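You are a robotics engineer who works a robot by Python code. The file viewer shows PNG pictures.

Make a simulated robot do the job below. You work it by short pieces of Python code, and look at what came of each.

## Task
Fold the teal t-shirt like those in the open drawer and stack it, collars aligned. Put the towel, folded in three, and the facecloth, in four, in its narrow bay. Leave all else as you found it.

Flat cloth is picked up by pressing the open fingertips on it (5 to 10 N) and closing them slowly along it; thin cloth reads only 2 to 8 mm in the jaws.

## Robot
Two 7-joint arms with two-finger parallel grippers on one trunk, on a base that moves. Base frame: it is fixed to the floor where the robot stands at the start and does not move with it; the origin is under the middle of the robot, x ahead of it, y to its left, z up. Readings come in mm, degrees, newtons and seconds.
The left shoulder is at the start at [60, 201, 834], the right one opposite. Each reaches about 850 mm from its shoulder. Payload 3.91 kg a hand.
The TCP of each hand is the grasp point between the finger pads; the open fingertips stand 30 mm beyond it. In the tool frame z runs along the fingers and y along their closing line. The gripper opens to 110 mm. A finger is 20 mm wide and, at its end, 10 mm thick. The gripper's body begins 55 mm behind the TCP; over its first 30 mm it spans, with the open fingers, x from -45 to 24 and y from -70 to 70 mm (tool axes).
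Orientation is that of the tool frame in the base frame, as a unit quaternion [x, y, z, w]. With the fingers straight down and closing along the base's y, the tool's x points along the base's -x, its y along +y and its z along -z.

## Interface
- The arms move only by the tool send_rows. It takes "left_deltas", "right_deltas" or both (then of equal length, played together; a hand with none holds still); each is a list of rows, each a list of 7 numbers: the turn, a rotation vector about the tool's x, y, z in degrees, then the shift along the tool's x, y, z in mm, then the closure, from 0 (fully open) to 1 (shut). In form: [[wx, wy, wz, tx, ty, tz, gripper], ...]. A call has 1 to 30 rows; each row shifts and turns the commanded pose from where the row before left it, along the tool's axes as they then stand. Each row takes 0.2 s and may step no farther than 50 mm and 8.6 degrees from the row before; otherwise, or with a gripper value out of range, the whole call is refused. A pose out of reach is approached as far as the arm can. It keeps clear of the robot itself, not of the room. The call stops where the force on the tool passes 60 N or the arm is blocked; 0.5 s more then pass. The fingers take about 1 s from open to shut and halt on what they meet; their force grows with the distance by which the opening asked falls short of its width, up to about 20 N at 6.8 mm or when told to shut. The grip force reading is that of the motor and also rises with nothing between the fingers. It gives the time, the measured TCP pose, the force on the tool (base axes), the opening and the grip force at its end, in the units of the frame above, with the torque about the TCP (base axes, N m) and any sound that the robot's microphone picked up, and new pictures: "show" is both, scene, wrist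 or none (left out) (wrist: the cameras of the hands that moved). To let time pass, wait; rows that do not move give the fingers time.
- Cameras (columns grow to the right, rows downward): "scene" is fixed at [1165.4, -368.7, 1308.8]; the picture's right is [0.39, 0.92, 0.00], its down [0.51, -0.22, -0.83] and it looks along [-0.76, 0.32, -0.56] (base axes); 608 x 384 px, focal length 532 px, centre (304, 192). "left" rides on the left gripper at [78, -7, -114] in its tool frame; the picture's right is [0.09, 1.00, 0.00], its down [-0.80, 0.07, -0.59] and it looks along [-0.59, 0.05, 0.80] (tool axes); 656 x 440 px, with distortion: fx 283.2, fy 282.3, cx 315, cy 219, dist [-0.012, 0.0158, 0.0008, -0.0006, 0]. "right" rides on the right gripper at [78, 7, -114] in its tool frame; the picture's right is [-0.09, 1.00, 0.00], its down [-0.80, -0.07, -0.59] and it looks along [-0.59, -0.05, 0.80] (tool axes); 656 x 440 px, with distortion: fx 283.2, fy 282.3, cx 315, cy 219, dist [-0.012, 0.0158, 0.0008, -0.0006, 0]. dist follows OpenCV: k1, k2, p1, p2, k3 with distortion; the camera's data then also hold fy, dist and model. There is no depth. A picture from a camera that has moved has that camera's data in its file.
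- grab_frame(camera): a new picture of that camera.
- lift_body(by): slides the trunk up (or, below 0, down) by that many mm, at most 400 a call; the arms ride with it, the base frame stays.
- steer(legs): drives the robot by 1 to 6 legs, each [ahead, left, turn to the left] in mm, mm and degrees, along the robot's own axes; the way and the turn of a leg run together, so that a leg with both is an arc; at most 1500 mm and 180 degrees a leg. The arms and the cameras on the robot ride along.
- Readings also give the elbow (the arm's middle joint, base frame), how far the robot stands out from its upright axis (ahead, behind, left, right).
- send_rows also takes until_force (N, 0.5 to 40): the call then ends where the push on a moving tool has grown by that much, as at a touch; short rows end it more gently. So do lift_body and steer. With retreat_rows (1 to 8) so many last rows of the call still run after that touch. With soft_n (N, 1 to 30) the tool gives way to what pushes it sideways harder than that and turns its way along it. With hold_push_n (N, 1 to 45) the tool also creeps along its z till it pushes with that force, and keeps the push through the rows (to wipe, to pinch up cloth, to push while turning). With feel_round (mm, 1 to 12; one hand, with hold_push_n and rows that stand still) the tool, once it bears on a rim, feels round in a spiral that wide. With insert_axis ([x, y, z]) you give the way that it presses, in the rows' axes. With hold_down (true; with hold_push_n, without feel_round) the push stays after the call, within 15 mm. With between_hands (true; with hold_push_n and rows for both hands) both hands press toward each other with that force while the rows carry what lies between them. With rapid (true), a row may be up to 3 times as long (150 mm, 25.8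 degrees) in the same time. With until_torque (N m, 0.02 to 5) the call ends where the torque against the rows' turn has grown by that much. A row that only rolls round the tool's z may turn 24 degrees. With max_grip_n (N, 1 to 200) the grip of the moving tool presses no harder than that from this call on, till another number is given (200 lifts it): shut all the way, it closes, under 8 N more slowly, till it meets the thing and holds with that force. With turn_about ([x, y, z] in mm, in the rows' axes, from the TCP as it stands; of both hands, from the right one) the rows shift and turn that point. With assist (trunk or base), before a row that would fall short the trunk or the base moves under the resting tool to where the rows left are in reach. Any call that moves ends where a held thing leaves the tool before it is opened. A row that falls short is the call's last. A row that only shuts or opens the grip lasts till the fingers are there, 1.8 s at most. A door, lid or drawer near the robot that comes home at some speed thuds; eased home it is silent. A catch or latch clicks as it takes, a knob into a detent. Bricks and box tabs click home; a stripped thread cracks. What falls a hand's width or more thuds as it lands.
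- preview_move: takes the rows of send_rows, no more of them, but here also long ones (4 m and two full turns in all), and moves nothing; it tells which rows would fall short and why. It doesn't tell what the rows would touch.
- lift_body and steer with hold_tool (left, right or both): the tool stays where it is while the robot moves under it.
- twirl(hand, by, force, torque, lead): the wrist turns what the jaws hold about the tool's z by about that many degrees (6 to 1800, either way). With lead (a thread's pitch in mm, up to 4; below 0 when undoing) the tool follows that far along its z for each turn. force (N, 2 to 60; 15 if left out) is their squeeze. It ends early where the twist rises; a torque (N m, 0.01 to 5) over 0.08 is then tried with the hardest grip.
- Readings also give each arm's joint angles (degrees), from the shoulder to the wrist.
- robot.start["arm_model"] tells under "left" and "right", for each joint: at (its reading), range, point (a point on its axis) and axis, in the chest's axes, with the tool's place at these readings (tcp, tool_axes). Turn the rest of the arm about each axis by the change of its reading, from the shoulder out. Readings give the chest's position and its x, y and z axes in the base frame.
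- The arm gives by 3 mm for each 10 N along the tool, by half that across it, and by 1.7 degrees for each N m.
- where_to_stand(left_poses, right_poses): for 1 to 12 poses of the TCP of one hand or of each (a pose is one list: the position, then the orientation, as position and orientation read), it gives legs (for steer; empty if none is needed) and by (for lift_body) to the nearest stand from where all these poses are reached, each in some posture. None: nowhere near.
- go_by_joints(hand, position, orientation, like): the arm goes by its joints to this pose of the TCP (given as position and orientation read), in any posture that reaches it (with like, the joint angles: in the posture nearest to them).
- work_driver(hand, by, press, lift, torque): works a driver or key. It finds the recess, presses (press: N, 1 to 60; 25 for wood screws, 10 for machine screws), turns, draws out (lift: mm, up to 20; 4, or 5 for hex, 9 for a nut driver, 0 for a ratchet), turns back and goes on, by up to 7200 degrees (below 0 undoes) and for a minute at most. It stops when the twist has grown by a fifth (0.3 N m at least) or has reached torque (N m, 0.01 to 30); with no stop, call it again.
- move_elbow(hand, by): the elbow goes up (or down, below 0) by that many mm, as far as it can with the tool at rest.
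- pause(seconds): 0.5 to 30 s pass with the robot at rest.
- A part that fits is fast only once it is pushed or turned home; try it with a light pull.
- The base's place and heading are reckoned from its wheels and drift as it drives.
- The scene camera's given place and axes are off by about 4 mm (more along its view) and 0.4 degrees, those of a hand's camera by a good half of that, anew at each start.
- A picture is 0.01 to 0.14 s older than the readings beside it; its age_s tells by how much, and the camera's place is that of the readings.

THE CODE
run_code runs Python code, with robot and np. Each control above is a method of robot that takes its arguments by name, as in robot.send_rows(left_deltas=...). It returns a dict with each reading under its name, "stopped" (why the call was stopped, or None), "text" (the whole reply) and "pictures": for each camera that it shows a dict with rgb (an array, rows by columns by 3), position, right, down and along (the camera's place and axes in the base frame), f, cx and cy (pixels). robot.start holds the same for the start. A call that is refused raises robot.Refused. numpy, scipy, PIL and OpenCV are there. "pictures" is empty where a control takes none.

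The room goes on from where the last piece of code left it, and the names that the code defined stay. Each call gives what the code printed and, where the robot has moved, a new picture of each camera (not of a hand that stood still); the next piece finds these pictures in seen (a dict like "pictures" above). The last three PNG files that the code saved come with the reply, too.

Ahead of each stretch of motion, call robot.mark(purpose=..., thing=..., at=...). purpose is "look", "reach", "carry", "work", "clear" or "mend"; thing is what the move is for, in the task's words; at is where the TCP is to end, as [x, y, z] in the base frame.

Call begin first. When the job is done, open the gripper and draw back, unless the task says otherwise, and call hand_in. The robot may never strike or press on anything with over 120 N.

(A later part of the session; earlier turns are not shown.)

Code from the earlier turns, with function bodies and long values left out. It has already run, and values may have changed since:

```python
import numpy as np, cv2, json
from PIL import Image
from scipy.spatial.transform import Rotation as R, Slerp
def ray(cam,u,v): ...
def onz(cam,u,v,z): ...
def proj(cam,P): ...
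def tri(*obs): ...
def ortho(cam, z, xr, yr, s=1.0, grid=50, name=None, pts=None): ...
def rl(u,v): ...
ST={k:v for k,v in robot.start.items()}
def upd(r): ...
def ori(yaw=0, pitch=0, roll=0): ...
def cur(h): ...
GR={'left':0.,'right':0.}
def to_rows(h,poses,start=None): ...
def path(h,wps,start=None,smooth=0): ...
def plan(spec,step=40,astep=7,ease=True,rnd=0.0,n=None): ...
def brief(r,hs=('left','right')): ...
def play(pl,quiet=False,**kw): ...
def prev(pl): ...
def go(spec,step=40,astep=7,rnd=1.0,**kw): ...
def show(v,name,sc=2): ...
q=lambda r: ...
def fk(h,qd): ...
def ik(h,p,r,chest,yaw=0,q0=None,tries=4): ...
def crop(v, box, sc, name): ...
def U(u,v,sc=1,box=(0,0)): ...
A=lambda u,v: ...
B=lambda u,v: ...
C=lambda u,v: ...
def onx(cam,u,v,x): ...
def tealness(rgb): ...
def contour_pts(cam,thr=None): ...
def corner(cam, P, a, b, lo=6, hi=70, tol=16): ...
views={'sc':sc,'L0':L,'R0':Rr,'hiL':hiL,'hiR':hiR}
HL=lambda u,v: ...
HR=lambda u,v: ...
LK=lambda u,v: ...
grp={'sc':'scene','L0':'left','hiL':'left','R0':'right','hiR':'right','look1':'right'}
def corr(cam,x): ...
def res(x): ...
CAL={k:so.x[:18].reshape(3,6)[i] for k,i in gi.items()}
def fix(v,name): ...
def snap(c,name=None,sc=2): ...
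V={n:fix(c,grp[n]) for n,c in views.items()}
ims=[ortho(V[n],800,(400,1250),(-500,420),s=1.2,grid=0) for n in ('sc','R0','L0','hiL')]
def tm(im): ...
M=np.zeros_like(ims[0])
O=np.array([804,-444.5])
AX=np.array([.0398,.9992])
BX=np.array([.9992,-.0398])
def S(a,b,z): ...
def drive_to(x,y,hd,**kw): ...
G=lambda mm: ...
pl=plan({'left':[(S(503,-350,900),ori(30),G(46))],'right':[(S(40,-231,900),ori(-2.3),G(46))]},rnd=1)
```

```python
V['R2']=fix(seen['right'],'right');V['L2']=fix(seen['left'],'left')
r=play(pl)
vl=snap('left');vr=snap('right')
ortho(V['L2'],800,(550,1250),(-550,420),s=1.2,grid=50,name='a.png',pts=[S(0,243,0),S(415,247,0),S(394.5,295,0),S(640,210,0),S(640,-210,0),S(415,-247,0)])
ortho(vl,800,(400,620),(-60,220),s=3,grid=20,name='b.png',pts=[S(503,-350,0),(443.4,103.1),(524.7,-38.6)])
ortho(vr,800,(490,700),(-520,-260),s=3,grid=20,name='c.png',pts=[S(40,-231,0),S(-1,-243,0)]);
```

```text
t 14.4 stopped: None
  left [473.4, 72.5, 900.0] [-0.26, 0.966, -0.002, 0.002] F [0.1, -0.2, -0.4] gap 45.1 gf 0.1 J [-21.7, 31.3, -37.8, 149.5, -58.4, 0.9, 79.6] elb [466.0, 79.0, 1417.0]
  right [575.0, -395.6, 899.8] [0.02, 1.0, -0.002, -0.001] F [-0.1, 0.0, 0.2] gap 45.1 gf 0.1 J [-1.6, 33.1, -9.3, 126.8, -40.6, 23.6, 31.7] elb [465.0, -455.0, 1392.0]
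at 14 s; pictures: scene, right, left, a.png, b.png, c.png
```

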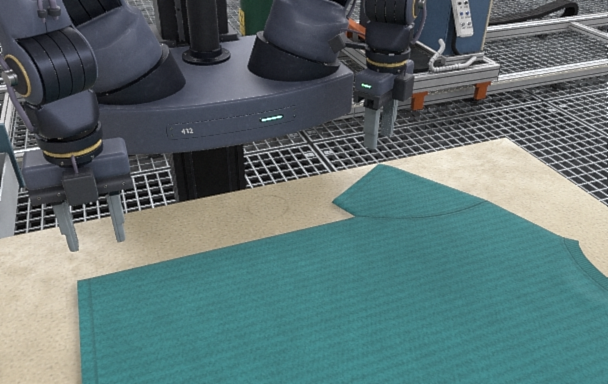

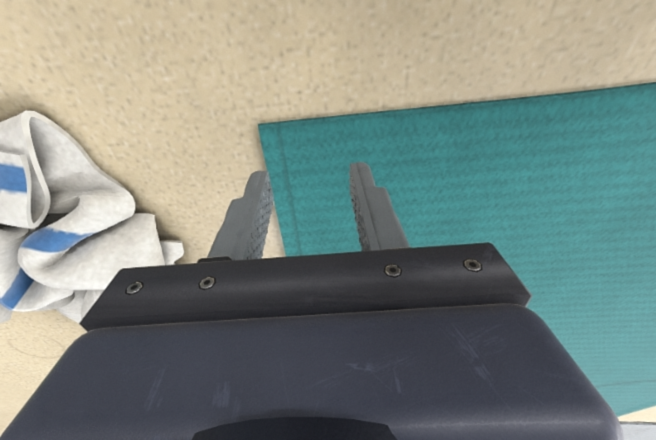

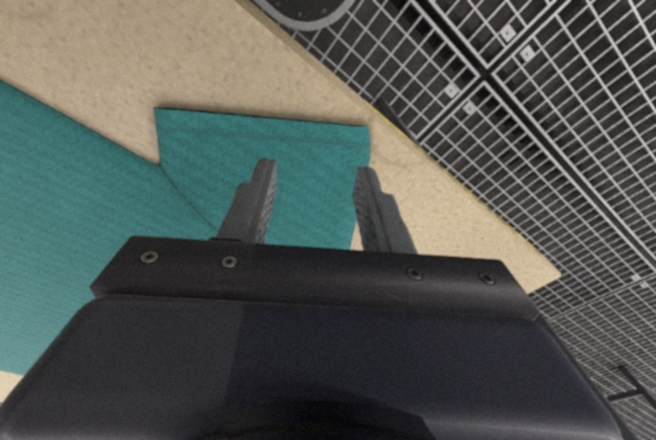

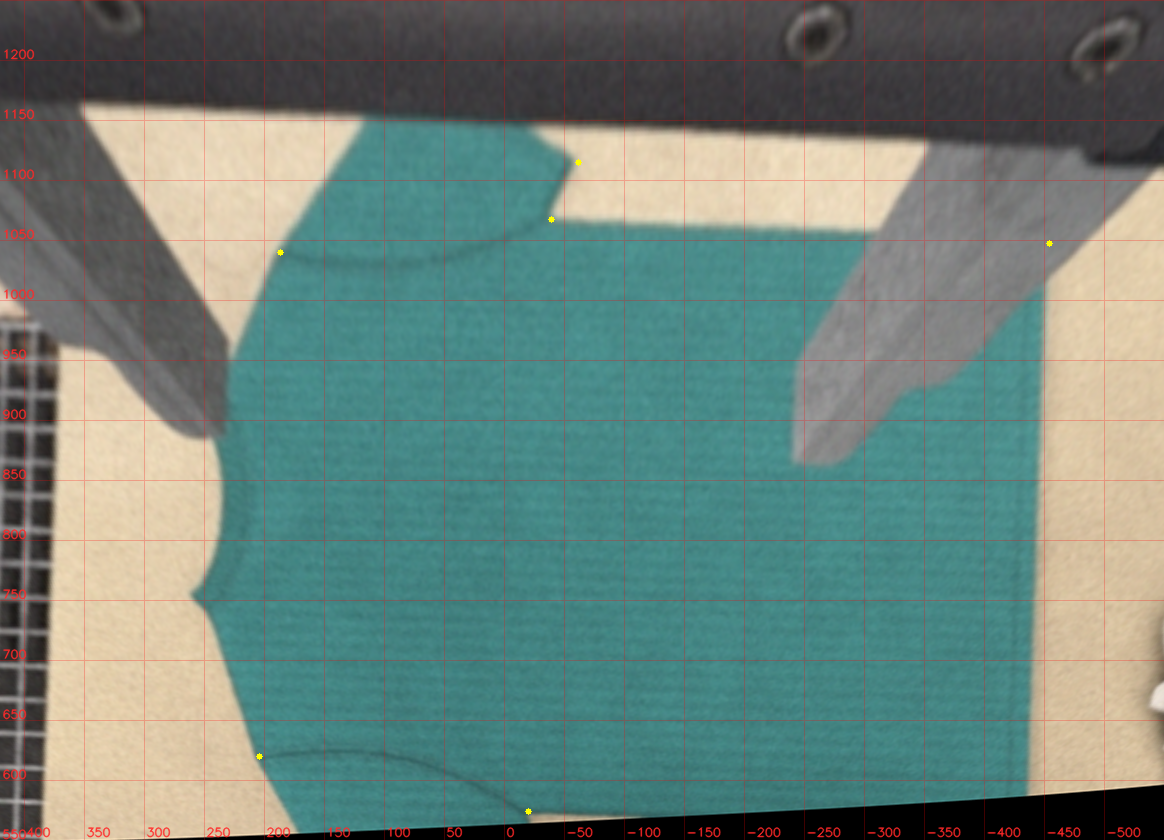

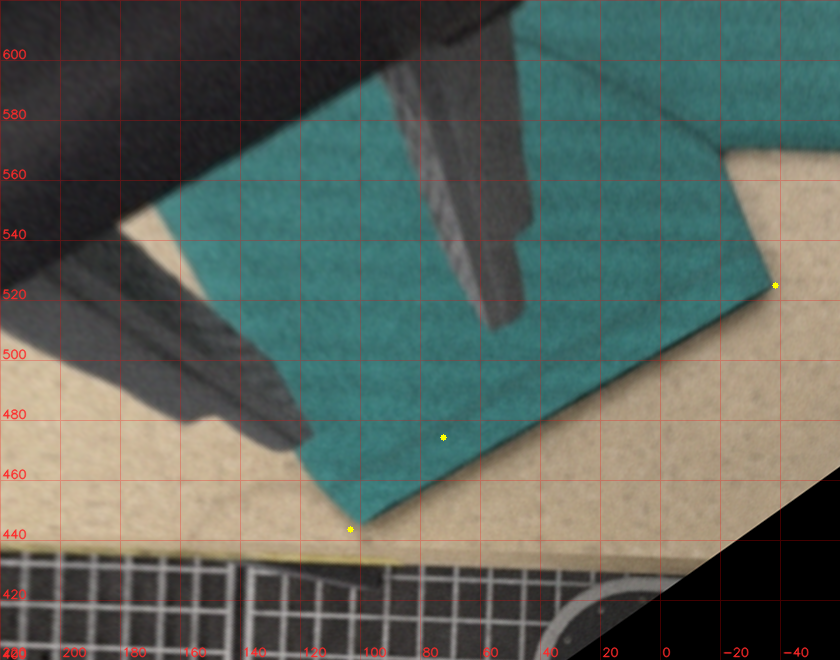

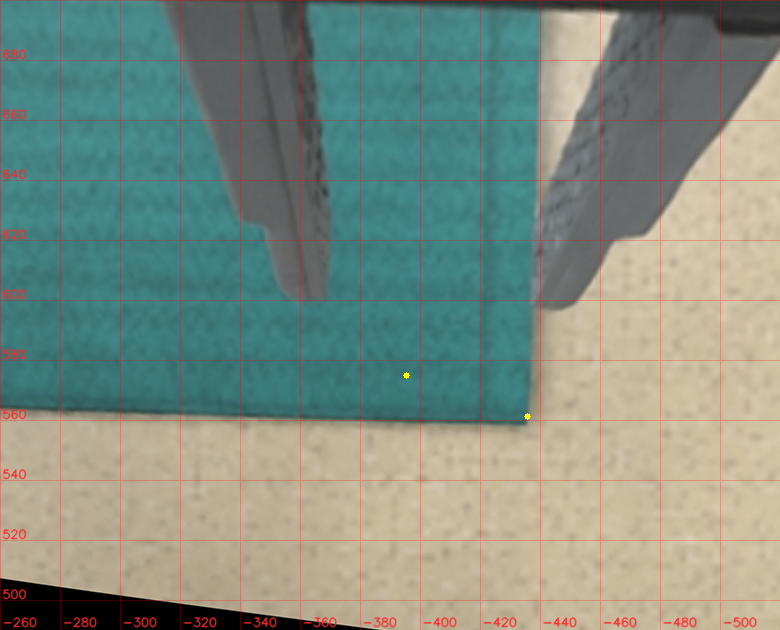

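```python
def pinch(hs,force=7,shift=None,n=8,wait=4,**kw):
    rows={}
    for h in hs:
        p,r=cur(h);g0=GR[h];sh_=r.inv().apply(np.array((shift or {}).get(h,[0,0,0]),float))/n
        rows[h]=[[0,0,0,0,0,0,g0]]*wait+[[0,0,0,*map(float,sh_),float(min(1,g0+(1-g0)*(i+1)/n))] for i in range(n)]+[[0,0,0,0,0,0,1.]]*3
    r=upd(robot.send_rows(**{h+'_deltas':v for h,v in rows.items()},hold_push_n=force,**kw))
    for h in hs: GR[h]=1.
    brief(r,hs);return r
robot.mark(purpose='reach',thing='teal t-shirt',at=[472.5,71,828])
r=go({'left':[((472.5,71,834),ori(30))],'right':[((571.5,-397,834),ori(-2.3))]},step=25)
r=pinch(['left','right'],shift={'right':[0.4,10,0]})
print(r['text'])
snap('left','a.png',1.5);snap('right','b.png',1.5);
```

```text
t 15.6 stopped: None
  left [472.8, 72.2, 854.3] [-0.259, 0.966, -0.002, 0.0] F [-0.1, -0.2, 0.0] gap 45.1 gf 0.1 J [-25.4, 53.4, -45.8, 147.6, -50.5, -20.1, 75.9] elb [544.0, -3.0, 1353.0]
  right [571.4, -397.1, 840.7] [0.02, 1.0, 0.001, 0.004] F [0.2, 0.0, 0.0] gap 45.1 gf 0.1 J [-4.5, 45.4, -17.8, 125.8, -45.9, 9.9, 37.3] elb [522.0, -428.0, 1353.0]
t 19.1 stopped: None
  left [470.9, 72.1, 847.6] [-0.255, 0.967, 0.0, -0.008] F [-2.1, -1.4, 8.6] gap 0.0 gf 15.8 J [-24.2, 55.0, -44.7, 146.8, -50.4, -20.3, 75.6] elb [552.0, -3.0, 1345.0]
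  right [572.6, -387.4, 832.5] [0.021, 1.0, 0.0, 0.002] F [-0.3, -0.8, 6.6] gap 5.9 gf 3.3 J [-6.8, 48.0, -18.8, 125.2, -45.1, 8.5, 39.0] elb [532.0, -415.0, 1347.0]
clock: 19.1
left_position: [470.9, 72.1, 847.6]
left_orientation: [-0.255, 0.967, 0.0, -0.008]
left_force: [-2.1, -1.4, 8.6]
left_mean force: [-1.78, -1.18, 6.77]
left_moment: [-0.19, 0.44, 0.01]
left_finger_gap: 0.0
left_grip_force: 15.8
left_joint angles: [-24.2, 55.0, -44.7, 146.8, -50.4, -20.3, 75.6]
left_elbow: [552.0, -3.0, 1345.0]
right_position: [572.6, -387.4, 832.5]
right_orientation: [0.021, 1.0, 0.0, 0.002]
right_force: [-0.3, -0.8, 6.6]
right_mean force: [0.19, -1.1, 6.95]
right_moment: [-0.05, -0.03, -0.02]
right_finger_gap: 5.9
right_grip_force: 3.3
right_joint angles: [-6.8, 48.0, -18.8, 125.2, -45.1, 8.5, 39.0]
right_elbow: [532.0, -415.0, 1347.0]
left joints allow a turn about the tool's z of: [50.0, -150.0]
right joints allow a turn about the tool's z of: [250.0, -240.0]
trunk travel left (down, up): [-568.0, 22.0]
robot x, y, heading: [232.0, -149.1, -1.9]
stands out: [400.0, 290.0, 290.0, 310.0]
chest position: [234.8, -151.7, 1123.9]
chest axes: [[0.9992, -0.0404, -0.0015], [0.0404, 0.9992, 0.0], [0.0015, -0.0001, 1.0]]
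at 19 s; pictures: scene, right, left, a.png, b.png
```

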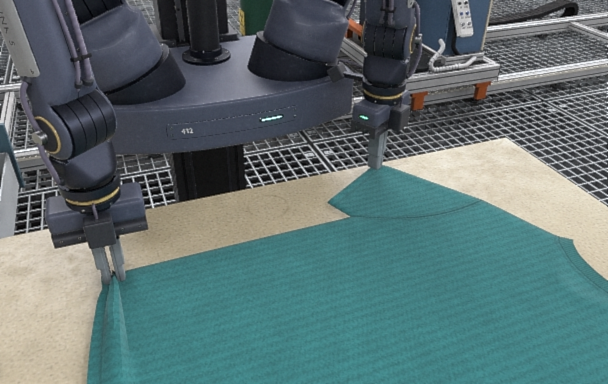

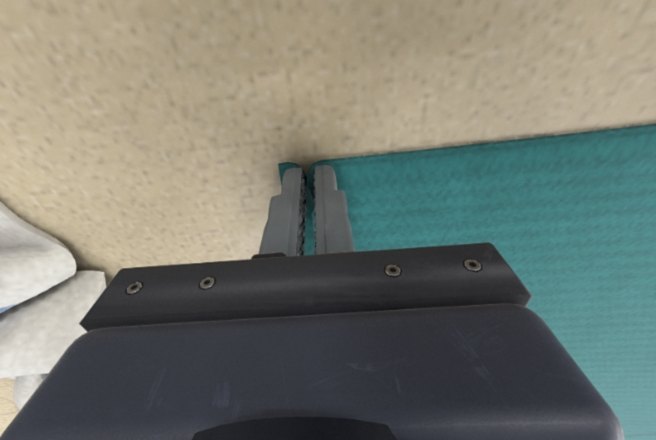

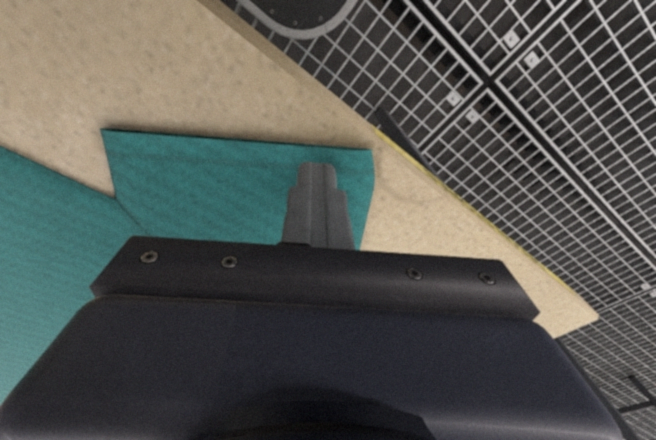

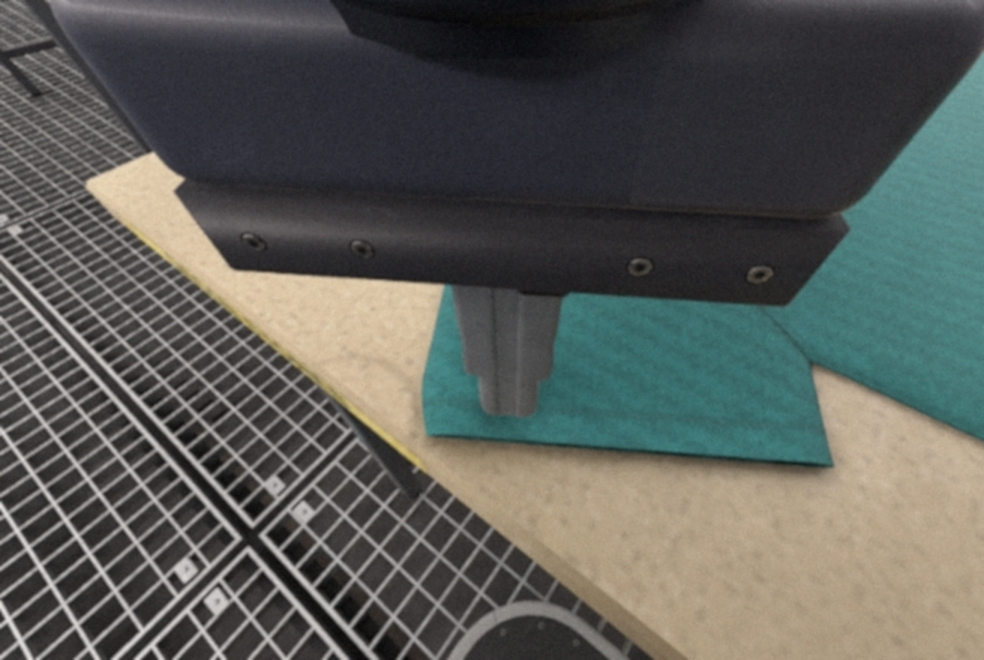

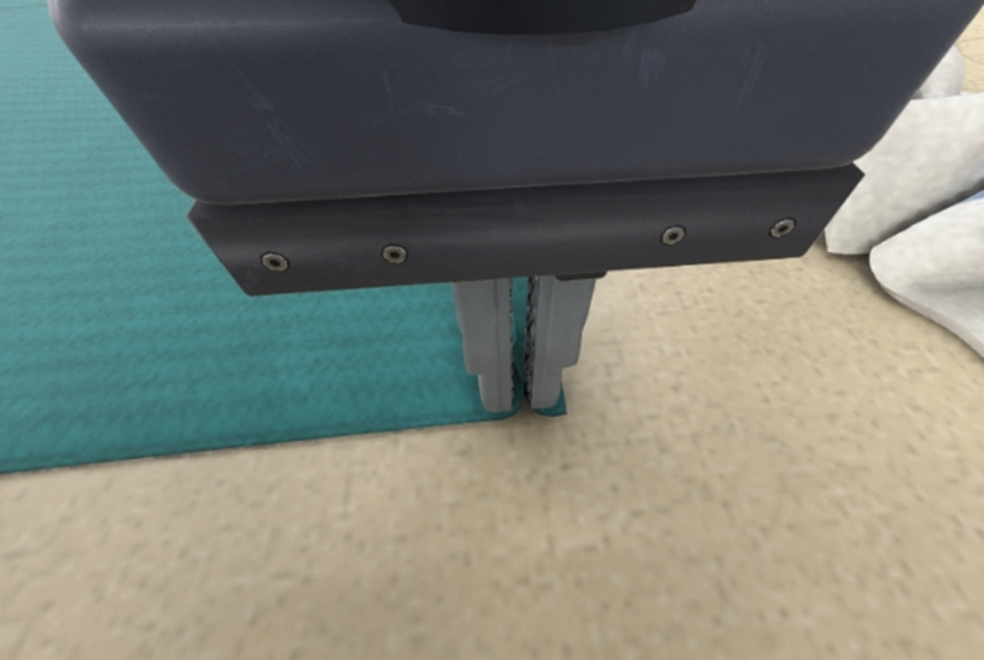

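```python
robot.mark(purpose='mend',thing='teal t-shirt',at=[478,63,865])
pl=plan({'left':[((476,70,864),ori(33,-2),G(34)),((478,63,865),ori(42,-8),G(46))]},step=20,rnd=.5)
r=play(pl);print(r['right_finger_gap'],r['right_grip_force'],r['right_force'],r['left_moment'])
vl=snap('left');vs=snap('scene')
ortho(vl,802,(400,620),(-60,220),s=3,grid=20,name='b.png',pts=[ST['left_position'],(443.4,103.1),(524.7,-38.6)])
ortho(vs,802,(400,950),(-520,320),s=1.5,grid=50,name='c.png',pts=[(443.4,103.1),(524.7,-38.6),(756,261),(573.3,-19.9),(561,-436)]);
```

```text
t 20.8 stopped: None
  left [480.4, 63.3, 863.5] [-0.359, 0.931, -0.025, -0.057] F [0.0, 0.1, 0.1] gap 47.4 gf 0.1 J [-3.4, 38.5, -22.0, 143.2, -55.7, 2.6, 86.8] elb [514.0, 118.0, 1377.0]
5.9 3.5 [-0.4, -0.7, 6.8] [0.0, 0.0, 0.01]
at 21 s; pictures: scene, left, b.png, c.png
```

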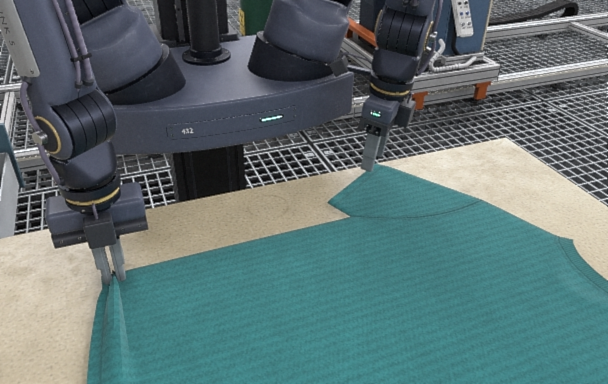

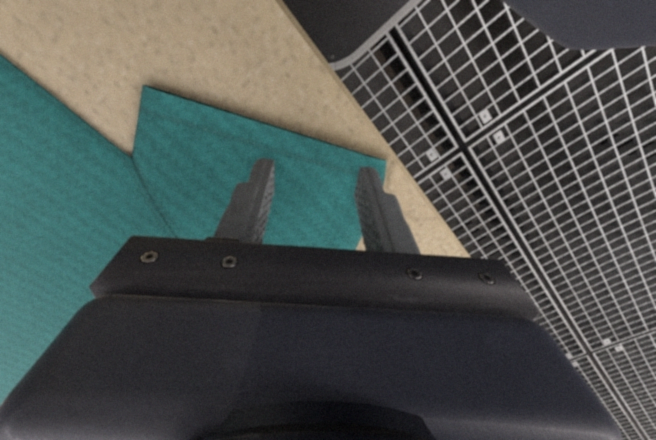

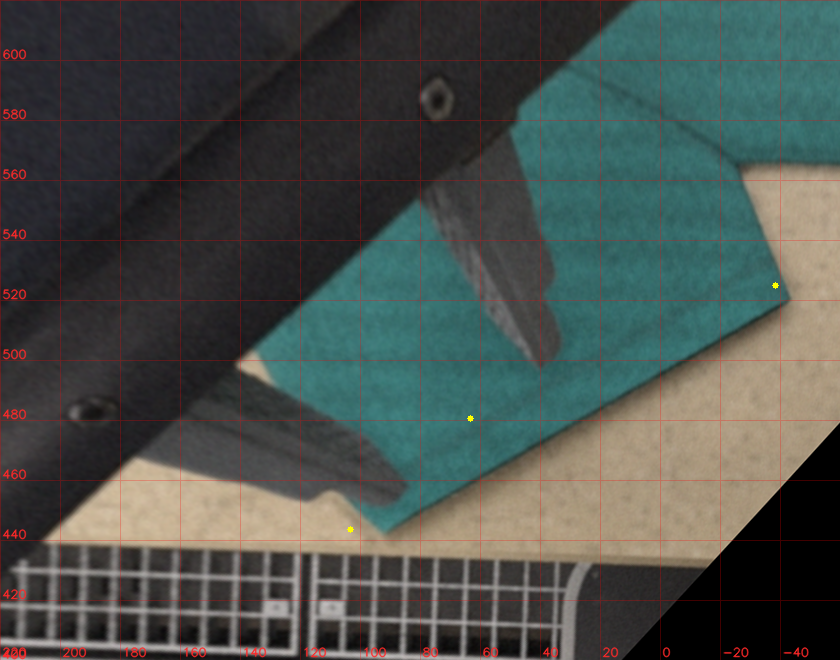

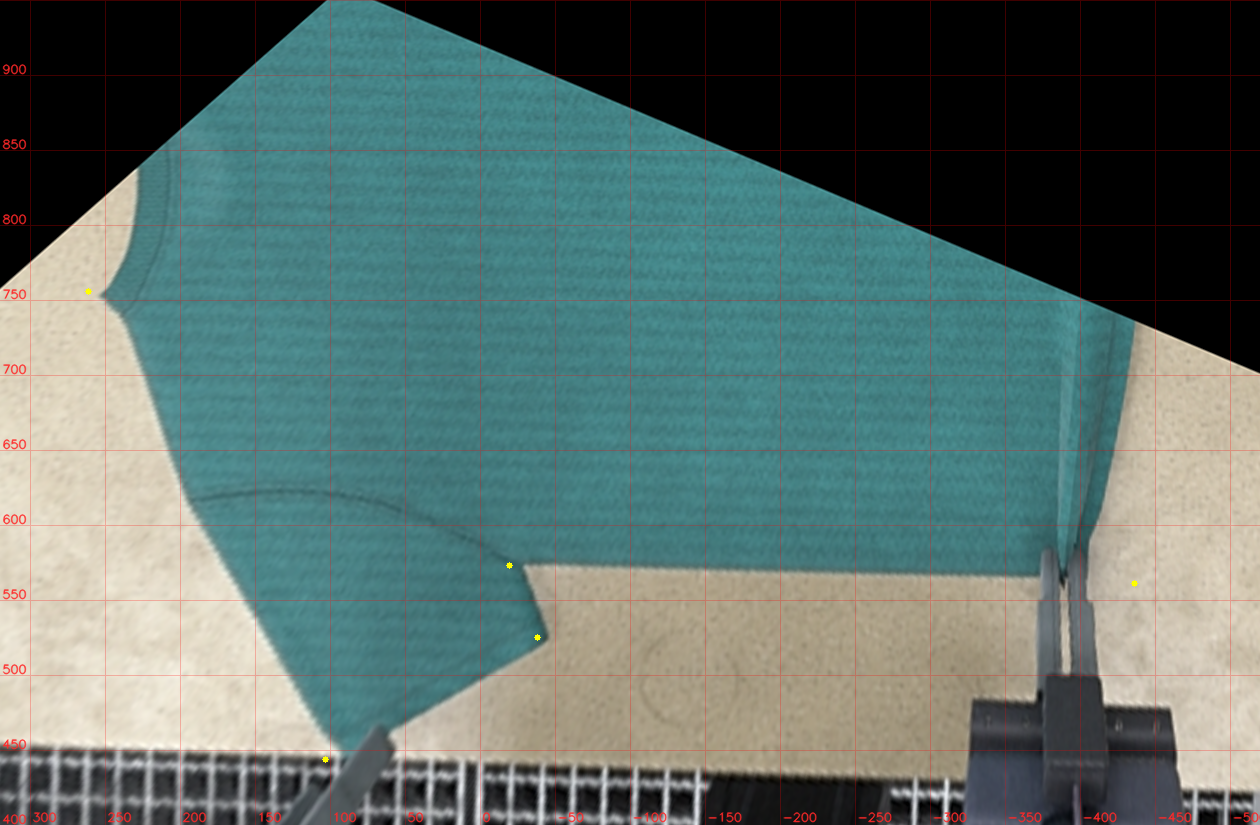

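```python
O=O+np.array([-1,-8.])
robot.mark(purpose='reach',thing='teal t-shirt',at=[480,66,832])
r=go({'left':[((481,66.5,837),ori(42,-8))]},step=20)
if abs(r['left_position'][2]-837)<8 and abs(r['left_force'][2])<3:
    r=pinch(['left']);print(r['left_moment'],r['right_finger_gap'],r['right_grip_force'])
```

```text
t 21.6 stopped: None
  left [480.5, 66.2, 841.5] [-0.359, 0.931, -0.025, -0.064] F [0.2, -0.2, 0.2] gap 47.4 gf 0.1 J [-4.4, 45.3, -25.9, 141.3, -55.6, -3.2, 86.4] elb [543.0, 102.0, 1354.0]
t 22.3 stopped: None
  left [480.2, 66.1, 841.7] [-0.36, 0.93, -0.025, -0.063] F [0.1, 0.0, -0.1] gap 47.4 gf 0.1 J [-5.6, 45.7, -27.1, 141.4, -61.4, -4.1, 92.5] elb [544.0, 96.0, 1354.0]
[0.0, 0.02, 0.0] 5.9 2.9
at 22 s; pictures: scene, left
```

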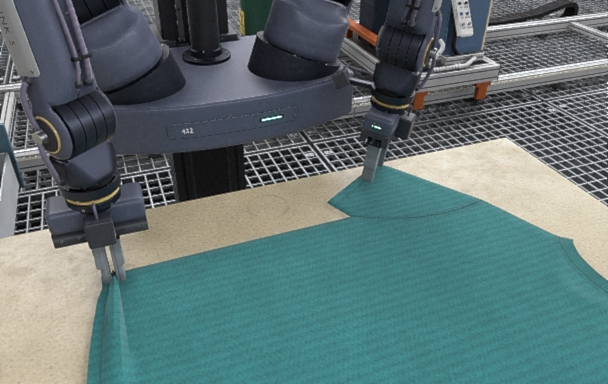

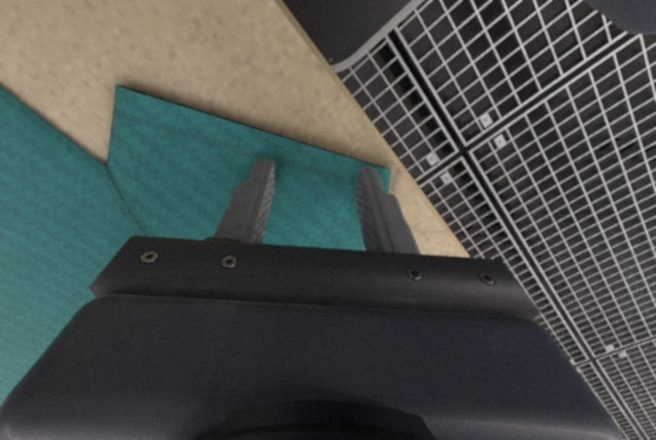

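```python
print(r['text']);GR['left']=G(46)
for yaw,pit in [(42,-8),(42,-14),(35,-18),(50,-10),(60,-5)]:
    print(yaw,pit);prev(plan({'left':[((482,67,826),ori(yaw,pit))]},step=10))
```

```text
clock: 22.3
left_position: [480.2, 66.1, 841.7]
left_orientation: [-0.36, 0.93, -0.025, -0.063]
left_force: [0.1, 0.0, -0.1]
left_moment: [0.0, 0.02, 0.0]
left_finger_gap: 47.4
left_grip_force: 0.1
left_joint angles: [-5.6, 45.7, -27.1, 141.4, -61.4, -4.1, 92.5]
left_elbow: [544.0, 96.0, 1354.0]
left hand out of reach, approached as far as the arm can: row 1 (row 1: the arm would meet the robot's body; short by 0.0 mm and 0.0 degrees)
right_position: [572.6, -387.1, 832.4]
right_orientation: [0.021, 1.0, 0.001, 0.002]
right_force: [-0.4, -0.6, 7.8]
right_moment: [-0.05, -0.03, -0.01]
right_finger_gap: 5.9
right_grip_force: 2.9
right_joint angles: [-6.8, 48.0, -18.8, 125.2, -45.1, 8.5, 39.0]
right_elbow: [532.0, -415.0, 1347.0]
left joints allow a turn about the tool's z of: [0.0, -20.0]
trunk travel left (down, up): [-568.0, 22.0]
robot x, y, heading: [232.0, -149.1, -1.9]
stands out: [400.0, 290.0, 320.0, 310.0]
chest position: [234.8, -151.5, 1123.9]
chest axes: [[0.9992, -0.0405, -0.0015], [0.0405, 0.9992, -0.0002], [0.0015, 0.0001, 1.0]]
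42 -8
left hand would fall short: row 2, 3 (row 2: the arm would meet the robot's body; short by 6.0 mm and 0.0 degrees; the last pose is in reach with the trunk moved by -50.0 mm; with assist the robot looks for a place from which the rows are in reach)
42 -14
every row is in reach
35 -18
every row is in reach
50 -10
every row is in reach
60 -5
every row is in reach
at 22 s; pictures: scene
```

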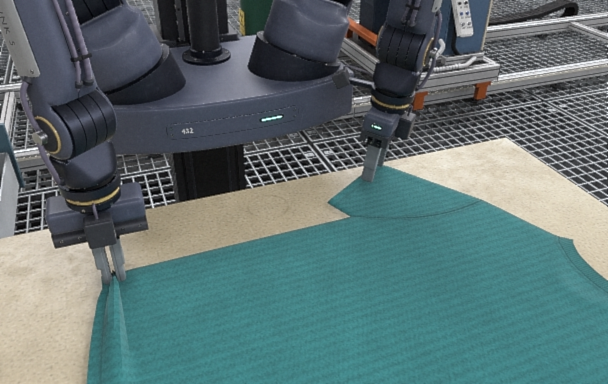

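```python
KEYS=('clock','left_','right_','trunk travel','robot x','stands out','chest ','left joints allow','right joints allow')
def brief(r,hs=('left','right')):
    print('t',r.get('clock'),'stopped:',r.get('stopped'))
    for l in r['text'].split('\n'):
        if not l.startswith(KEYS): print('  !!',l)
    for h in hs:
        if h+'_position' in r: print(' ',h,r[h+'_position'],'F',r[h+'_force'],'M',r[h+'_moment'],'gap',r[h+'_finger_gap'],'gf',r[h+'_grip_force'],'J',np.round(r[h+'_joint angles']).astype(int).tolist())
def T(tip,r,g=None):
    return (np.array(tip,float)-r.apply([0,0,30.]),r,g)
def tip_of(h):
    p,r=cur(h);return p+r.apply([0,0,30.])
pl=plan({'left':[T((478.5,64,807),ori(42,-15))]},step=20,astep=5)
r=play(pl)
if 'out of reach' not in r['text'] and abs(r['left_force'][2])<3:
    r=pinch(['left']);print(tip_of('left'),r['right_finger_gap'],r['right_grip_force'])
```

```text
t 23.4 stopped: None
  left [483.9, 69.0, 836.3] F [0.1, 0.0, -0.5] M [-0.01, 0.03, -0.01] gap 47.4 gf 0.1 J [25, 42, 2, 136, -61, 16, 84]
t 31.5 stopped: None
  left [482.8, 68.5, 833.6] F [1.2, 0.5, 5.5] M [0.01, -0.02, 0.0] gap 5.5 gf 2.2 J [24, 43, 1, 136, -62, 15, 85]
[477.0803476   63.31320057 804.61064526] 5.9 3.1
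at 32 s; pictures: scene, left
```

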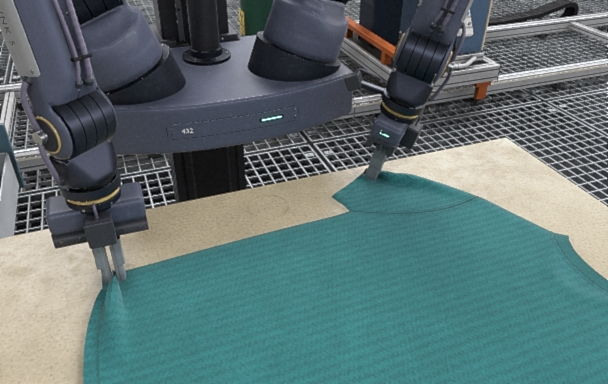

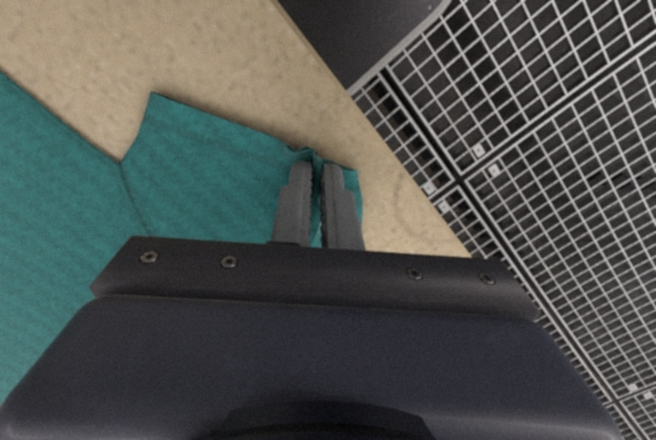

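```python
vs=snap('scene','a.png');vr=snap('right');vl=snap('left')
ortho(vs,802,(400,950),(-520,320),s=1.5,grid=50,name='c.png',pts=[(443.4,103.1),(524.7,-38.6),(756,261),(573.3,-19.9),(561,-436),(620,203)]);
show(vr,'b.png',1.5)
```

```text
at 32 s; pictures: a.png, c.png, b.png
```

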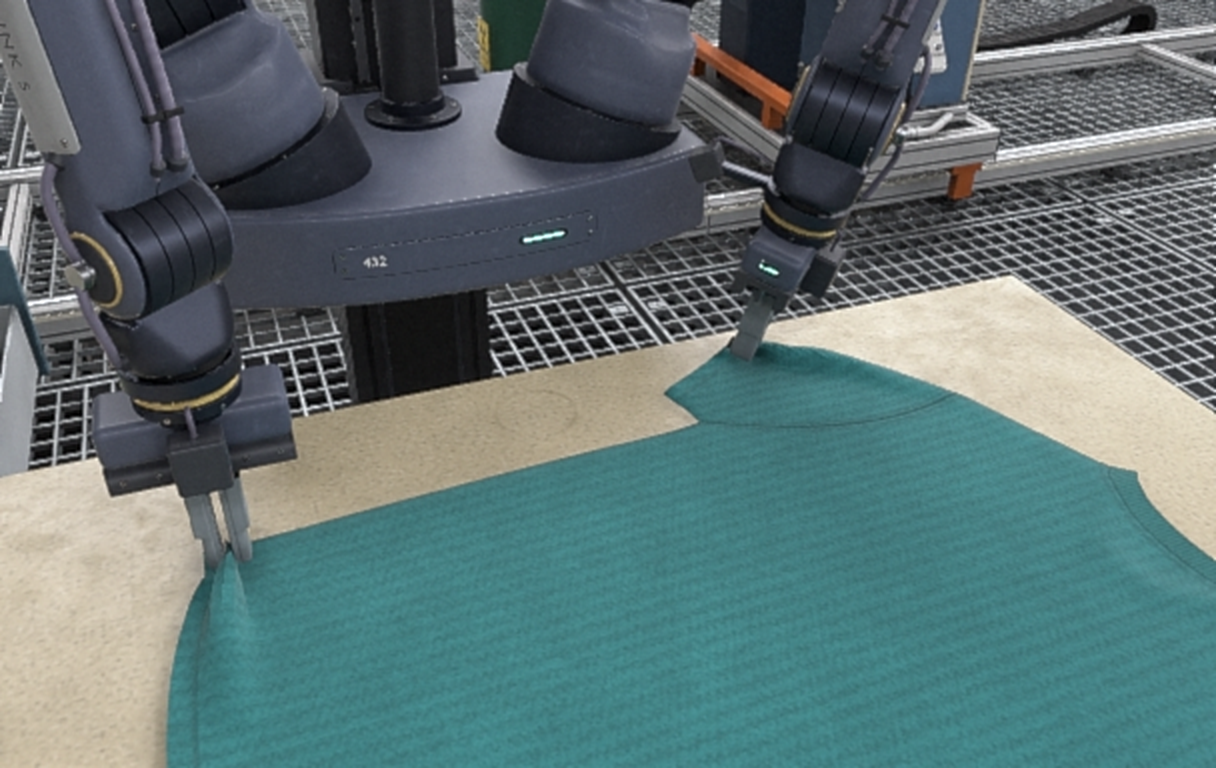

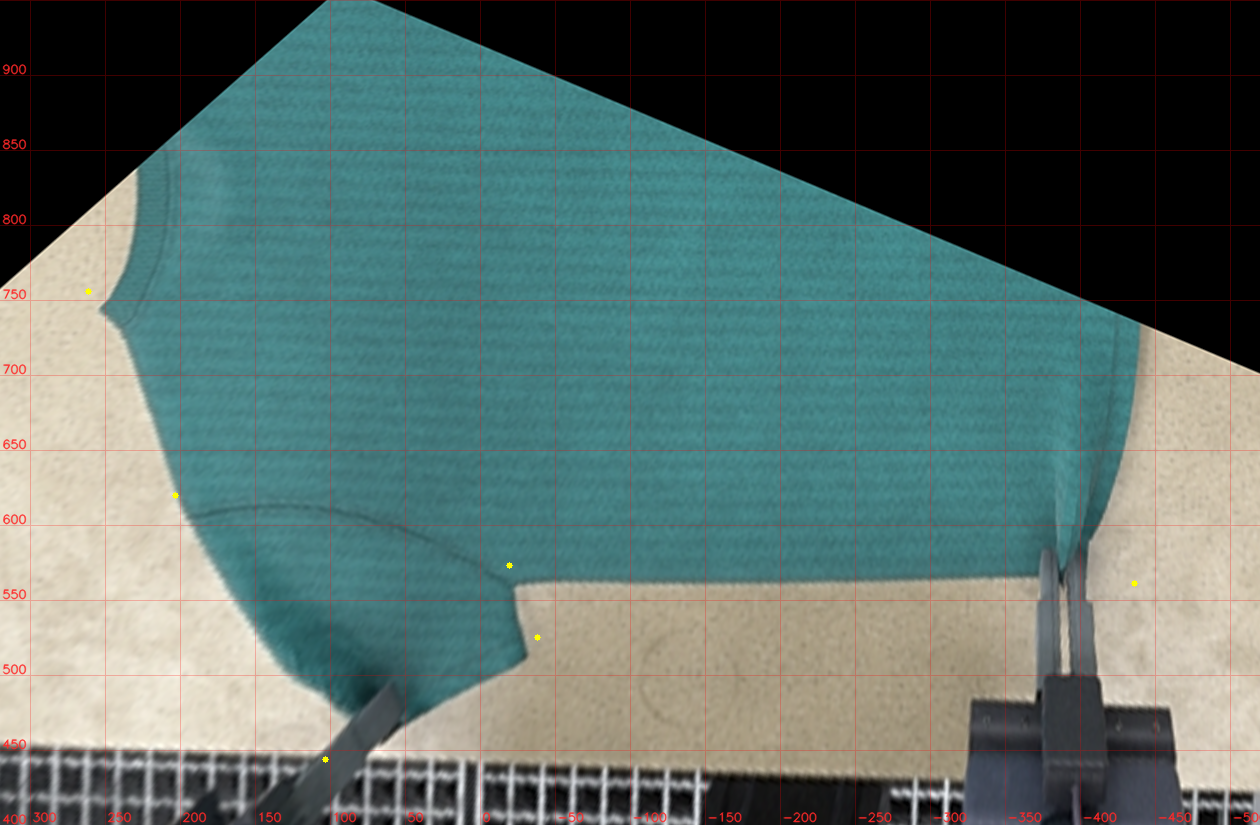

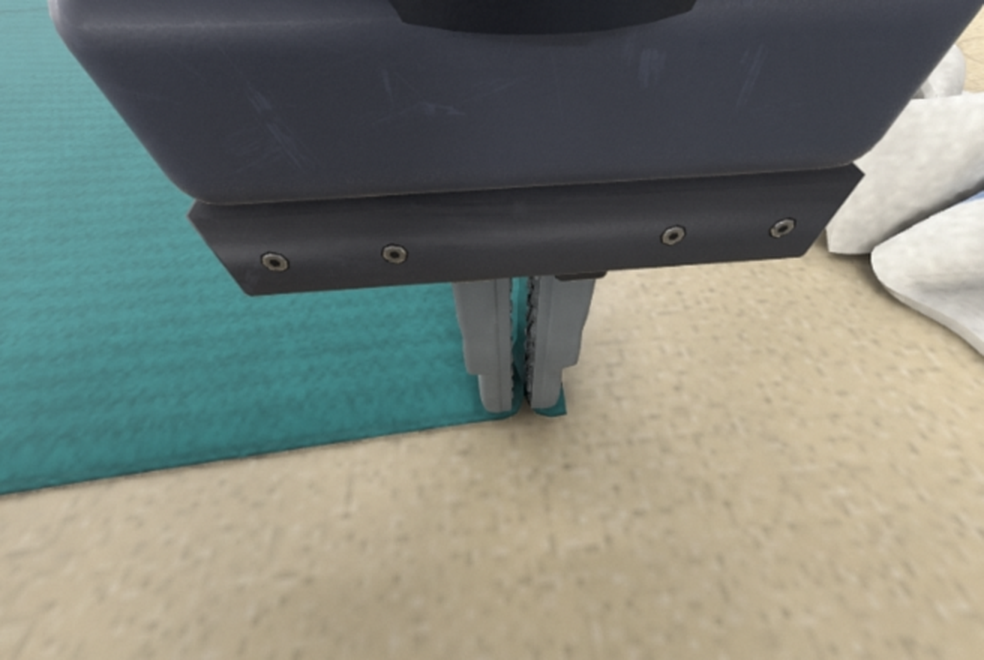

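```python
def frame(hem,col):
    global O,AX,BX
    O=np.array(hem,float);AX=np.array(col,float)-O;AX/=np.linalg.norm(AX);BX=np.array([AX[1],-AX[0]])
def ab(p): d=np.array(p[:2])-O;return np.array([d@AX,d@BX]).round(1)
frame((806,-447),(820,252))
print(ab(tip_of('left')),ab(tip_of('right')))
aL=ab(tip_of('left'))[0];aR=ab(tip_of('right'))[0]
spec={'left':[T(S(aL,-315,840),ori(38,-13)),T(S(aL,-170,975),ori(8,-8)),T(S(aL,-100,965),ori(-10,-8)),T(S(aL,30,835),ori(-40,-12))],
      'right':[T(S(aR,-223,820),ori(-2,-2)),T(S(aR,-160,878),ori(-1,-15)),T(S(aR,-128,873),ori(-1,-22)),T(S(aR,-78,824),ori(-1,-35))]}
pl=plan(spec,step=22,astep=5,rnd=1.2)
pr=prev(pl)
if 'every row' in pr['text']:
    robot.mark(purpose='work',thing='teal t-shirt',at=list(map(float,pl['left'][-1][0])))
    r=play(pl)
    vs=snap('scene','a.png')
    ortho(vs,806,(500,950),(-520,320),s=1.5,grid=50,name='c.png',pts=[S(a,-137,0) for a in range(0,700,100)]);
```

```text
[ 503.6 -339.1] [  55.6 -234.5]
every row is in reach
t 36.9 stopped: None
  left [851.8, 49.3, 861.5] F [-0.4, -0.3, 0.0] M [0.03, -0.02, 0.02] gap 3.3 gf 20.3 J [13, 73, 28, 52, -56, 78, -15]
  right [746.3, -389.6, 846.3] F [0.1, 0.3, 0.2] M [0.01, 0.0, -0.01] gap 5.5 gf 2.9 J [6, 75, 2, 51, -22, 89, 8]
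at 37 s; pictures: scene, right, left, a.png, c.png
```

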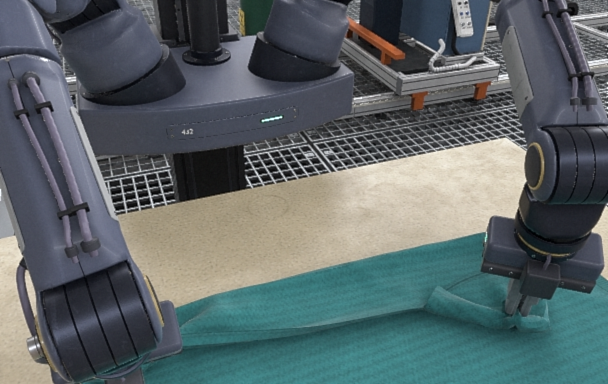

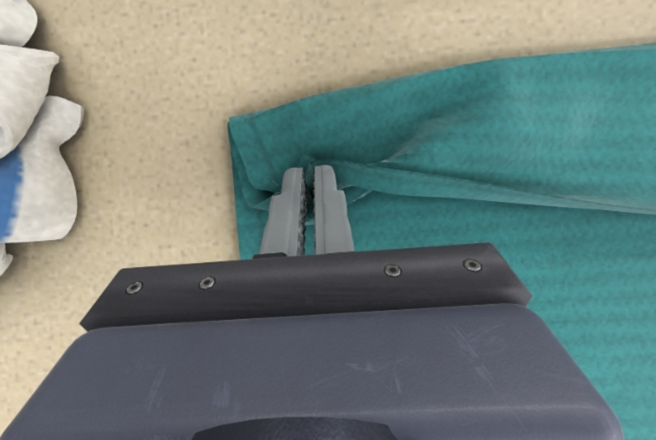

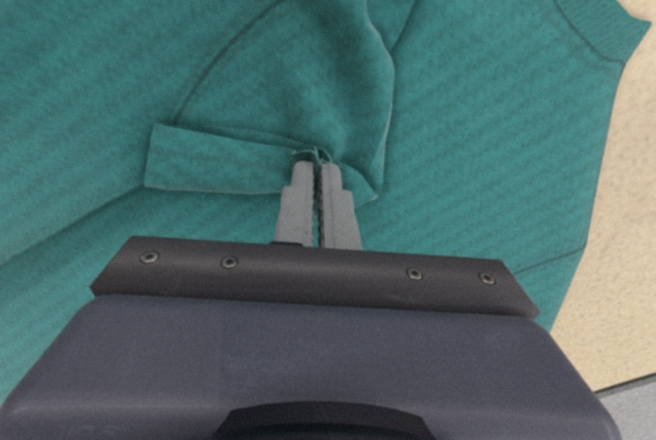

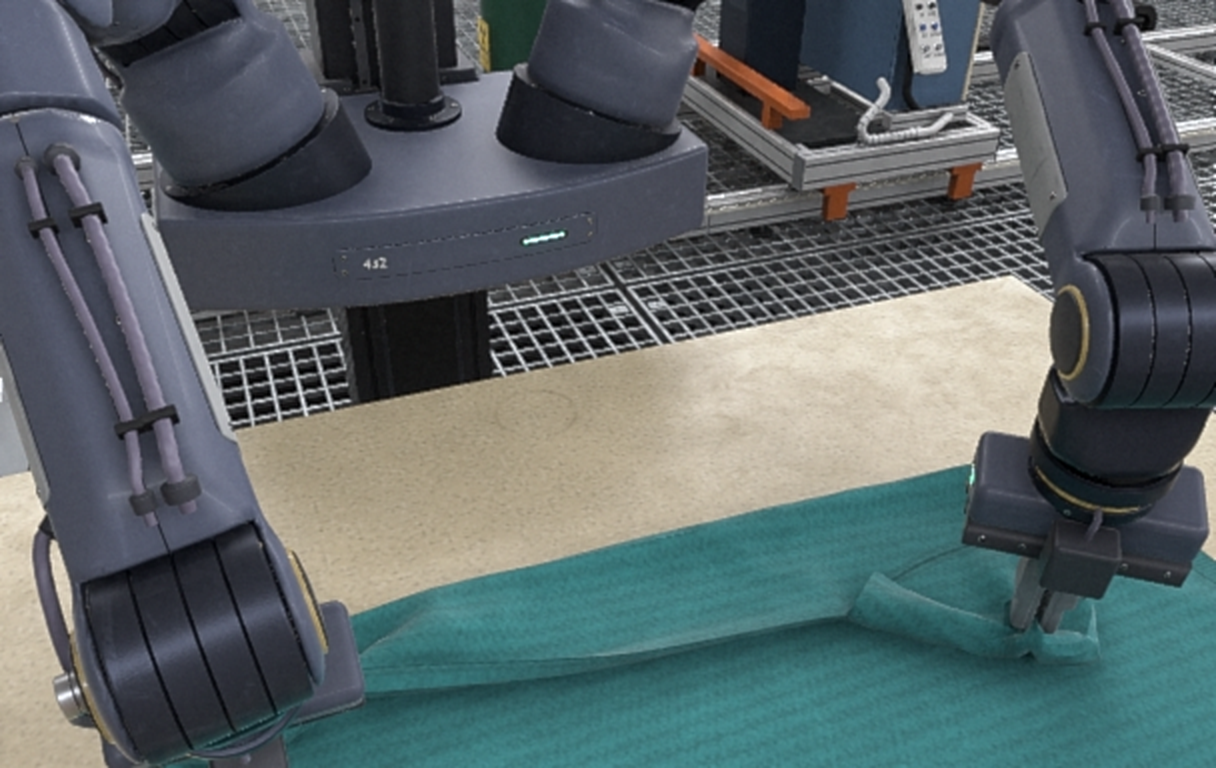

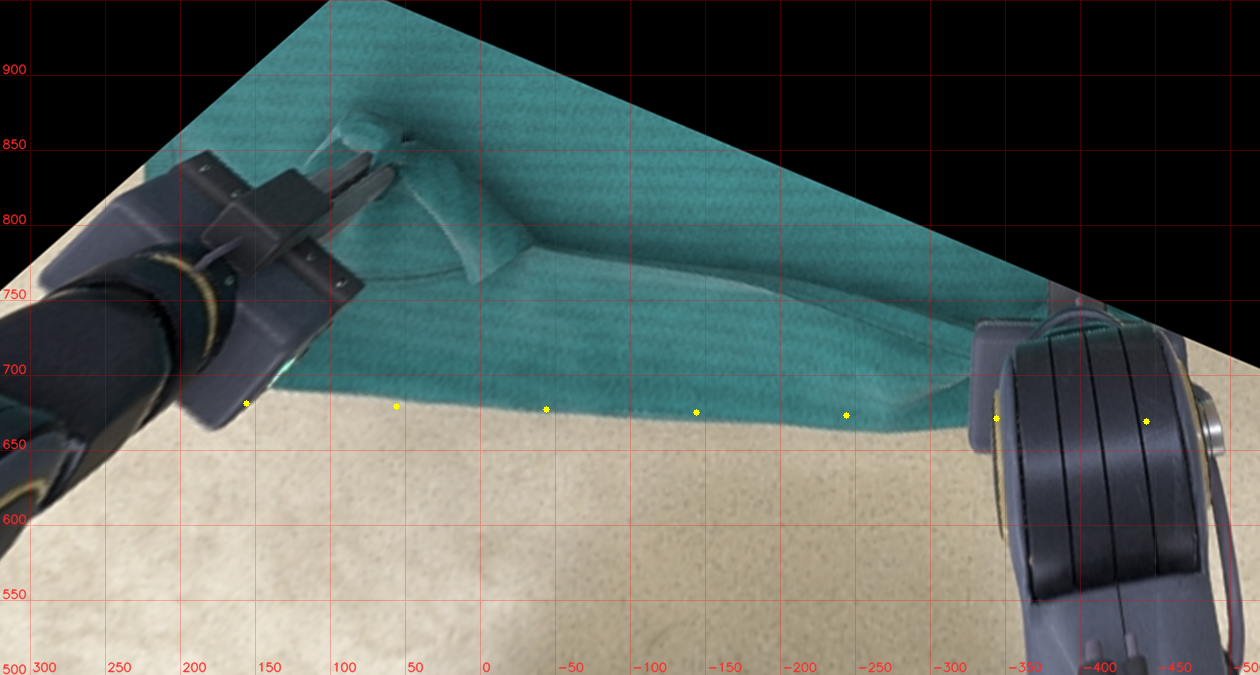

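```python
vl=snap('left');vr=snap('right')
ortho(vl,804,(700,1200),(-250,320),s=1.8,grid=50,name='a.png',pts=[S(a,0,0) for a in range(0,800,100)]+[S(703,-76,0),S(703,76,0),S(640,210,0),S(415,247,0)]);
ortho(vr,806,(620,850),(-500,-150),s=3,grid=20,name='b.png',pts=[S(a,-137,0) for a in range(0,700,100)]);
show(vr,'c.png',2)
```

```text
at 37 s; pictures: a.png, b.png, c.png
```

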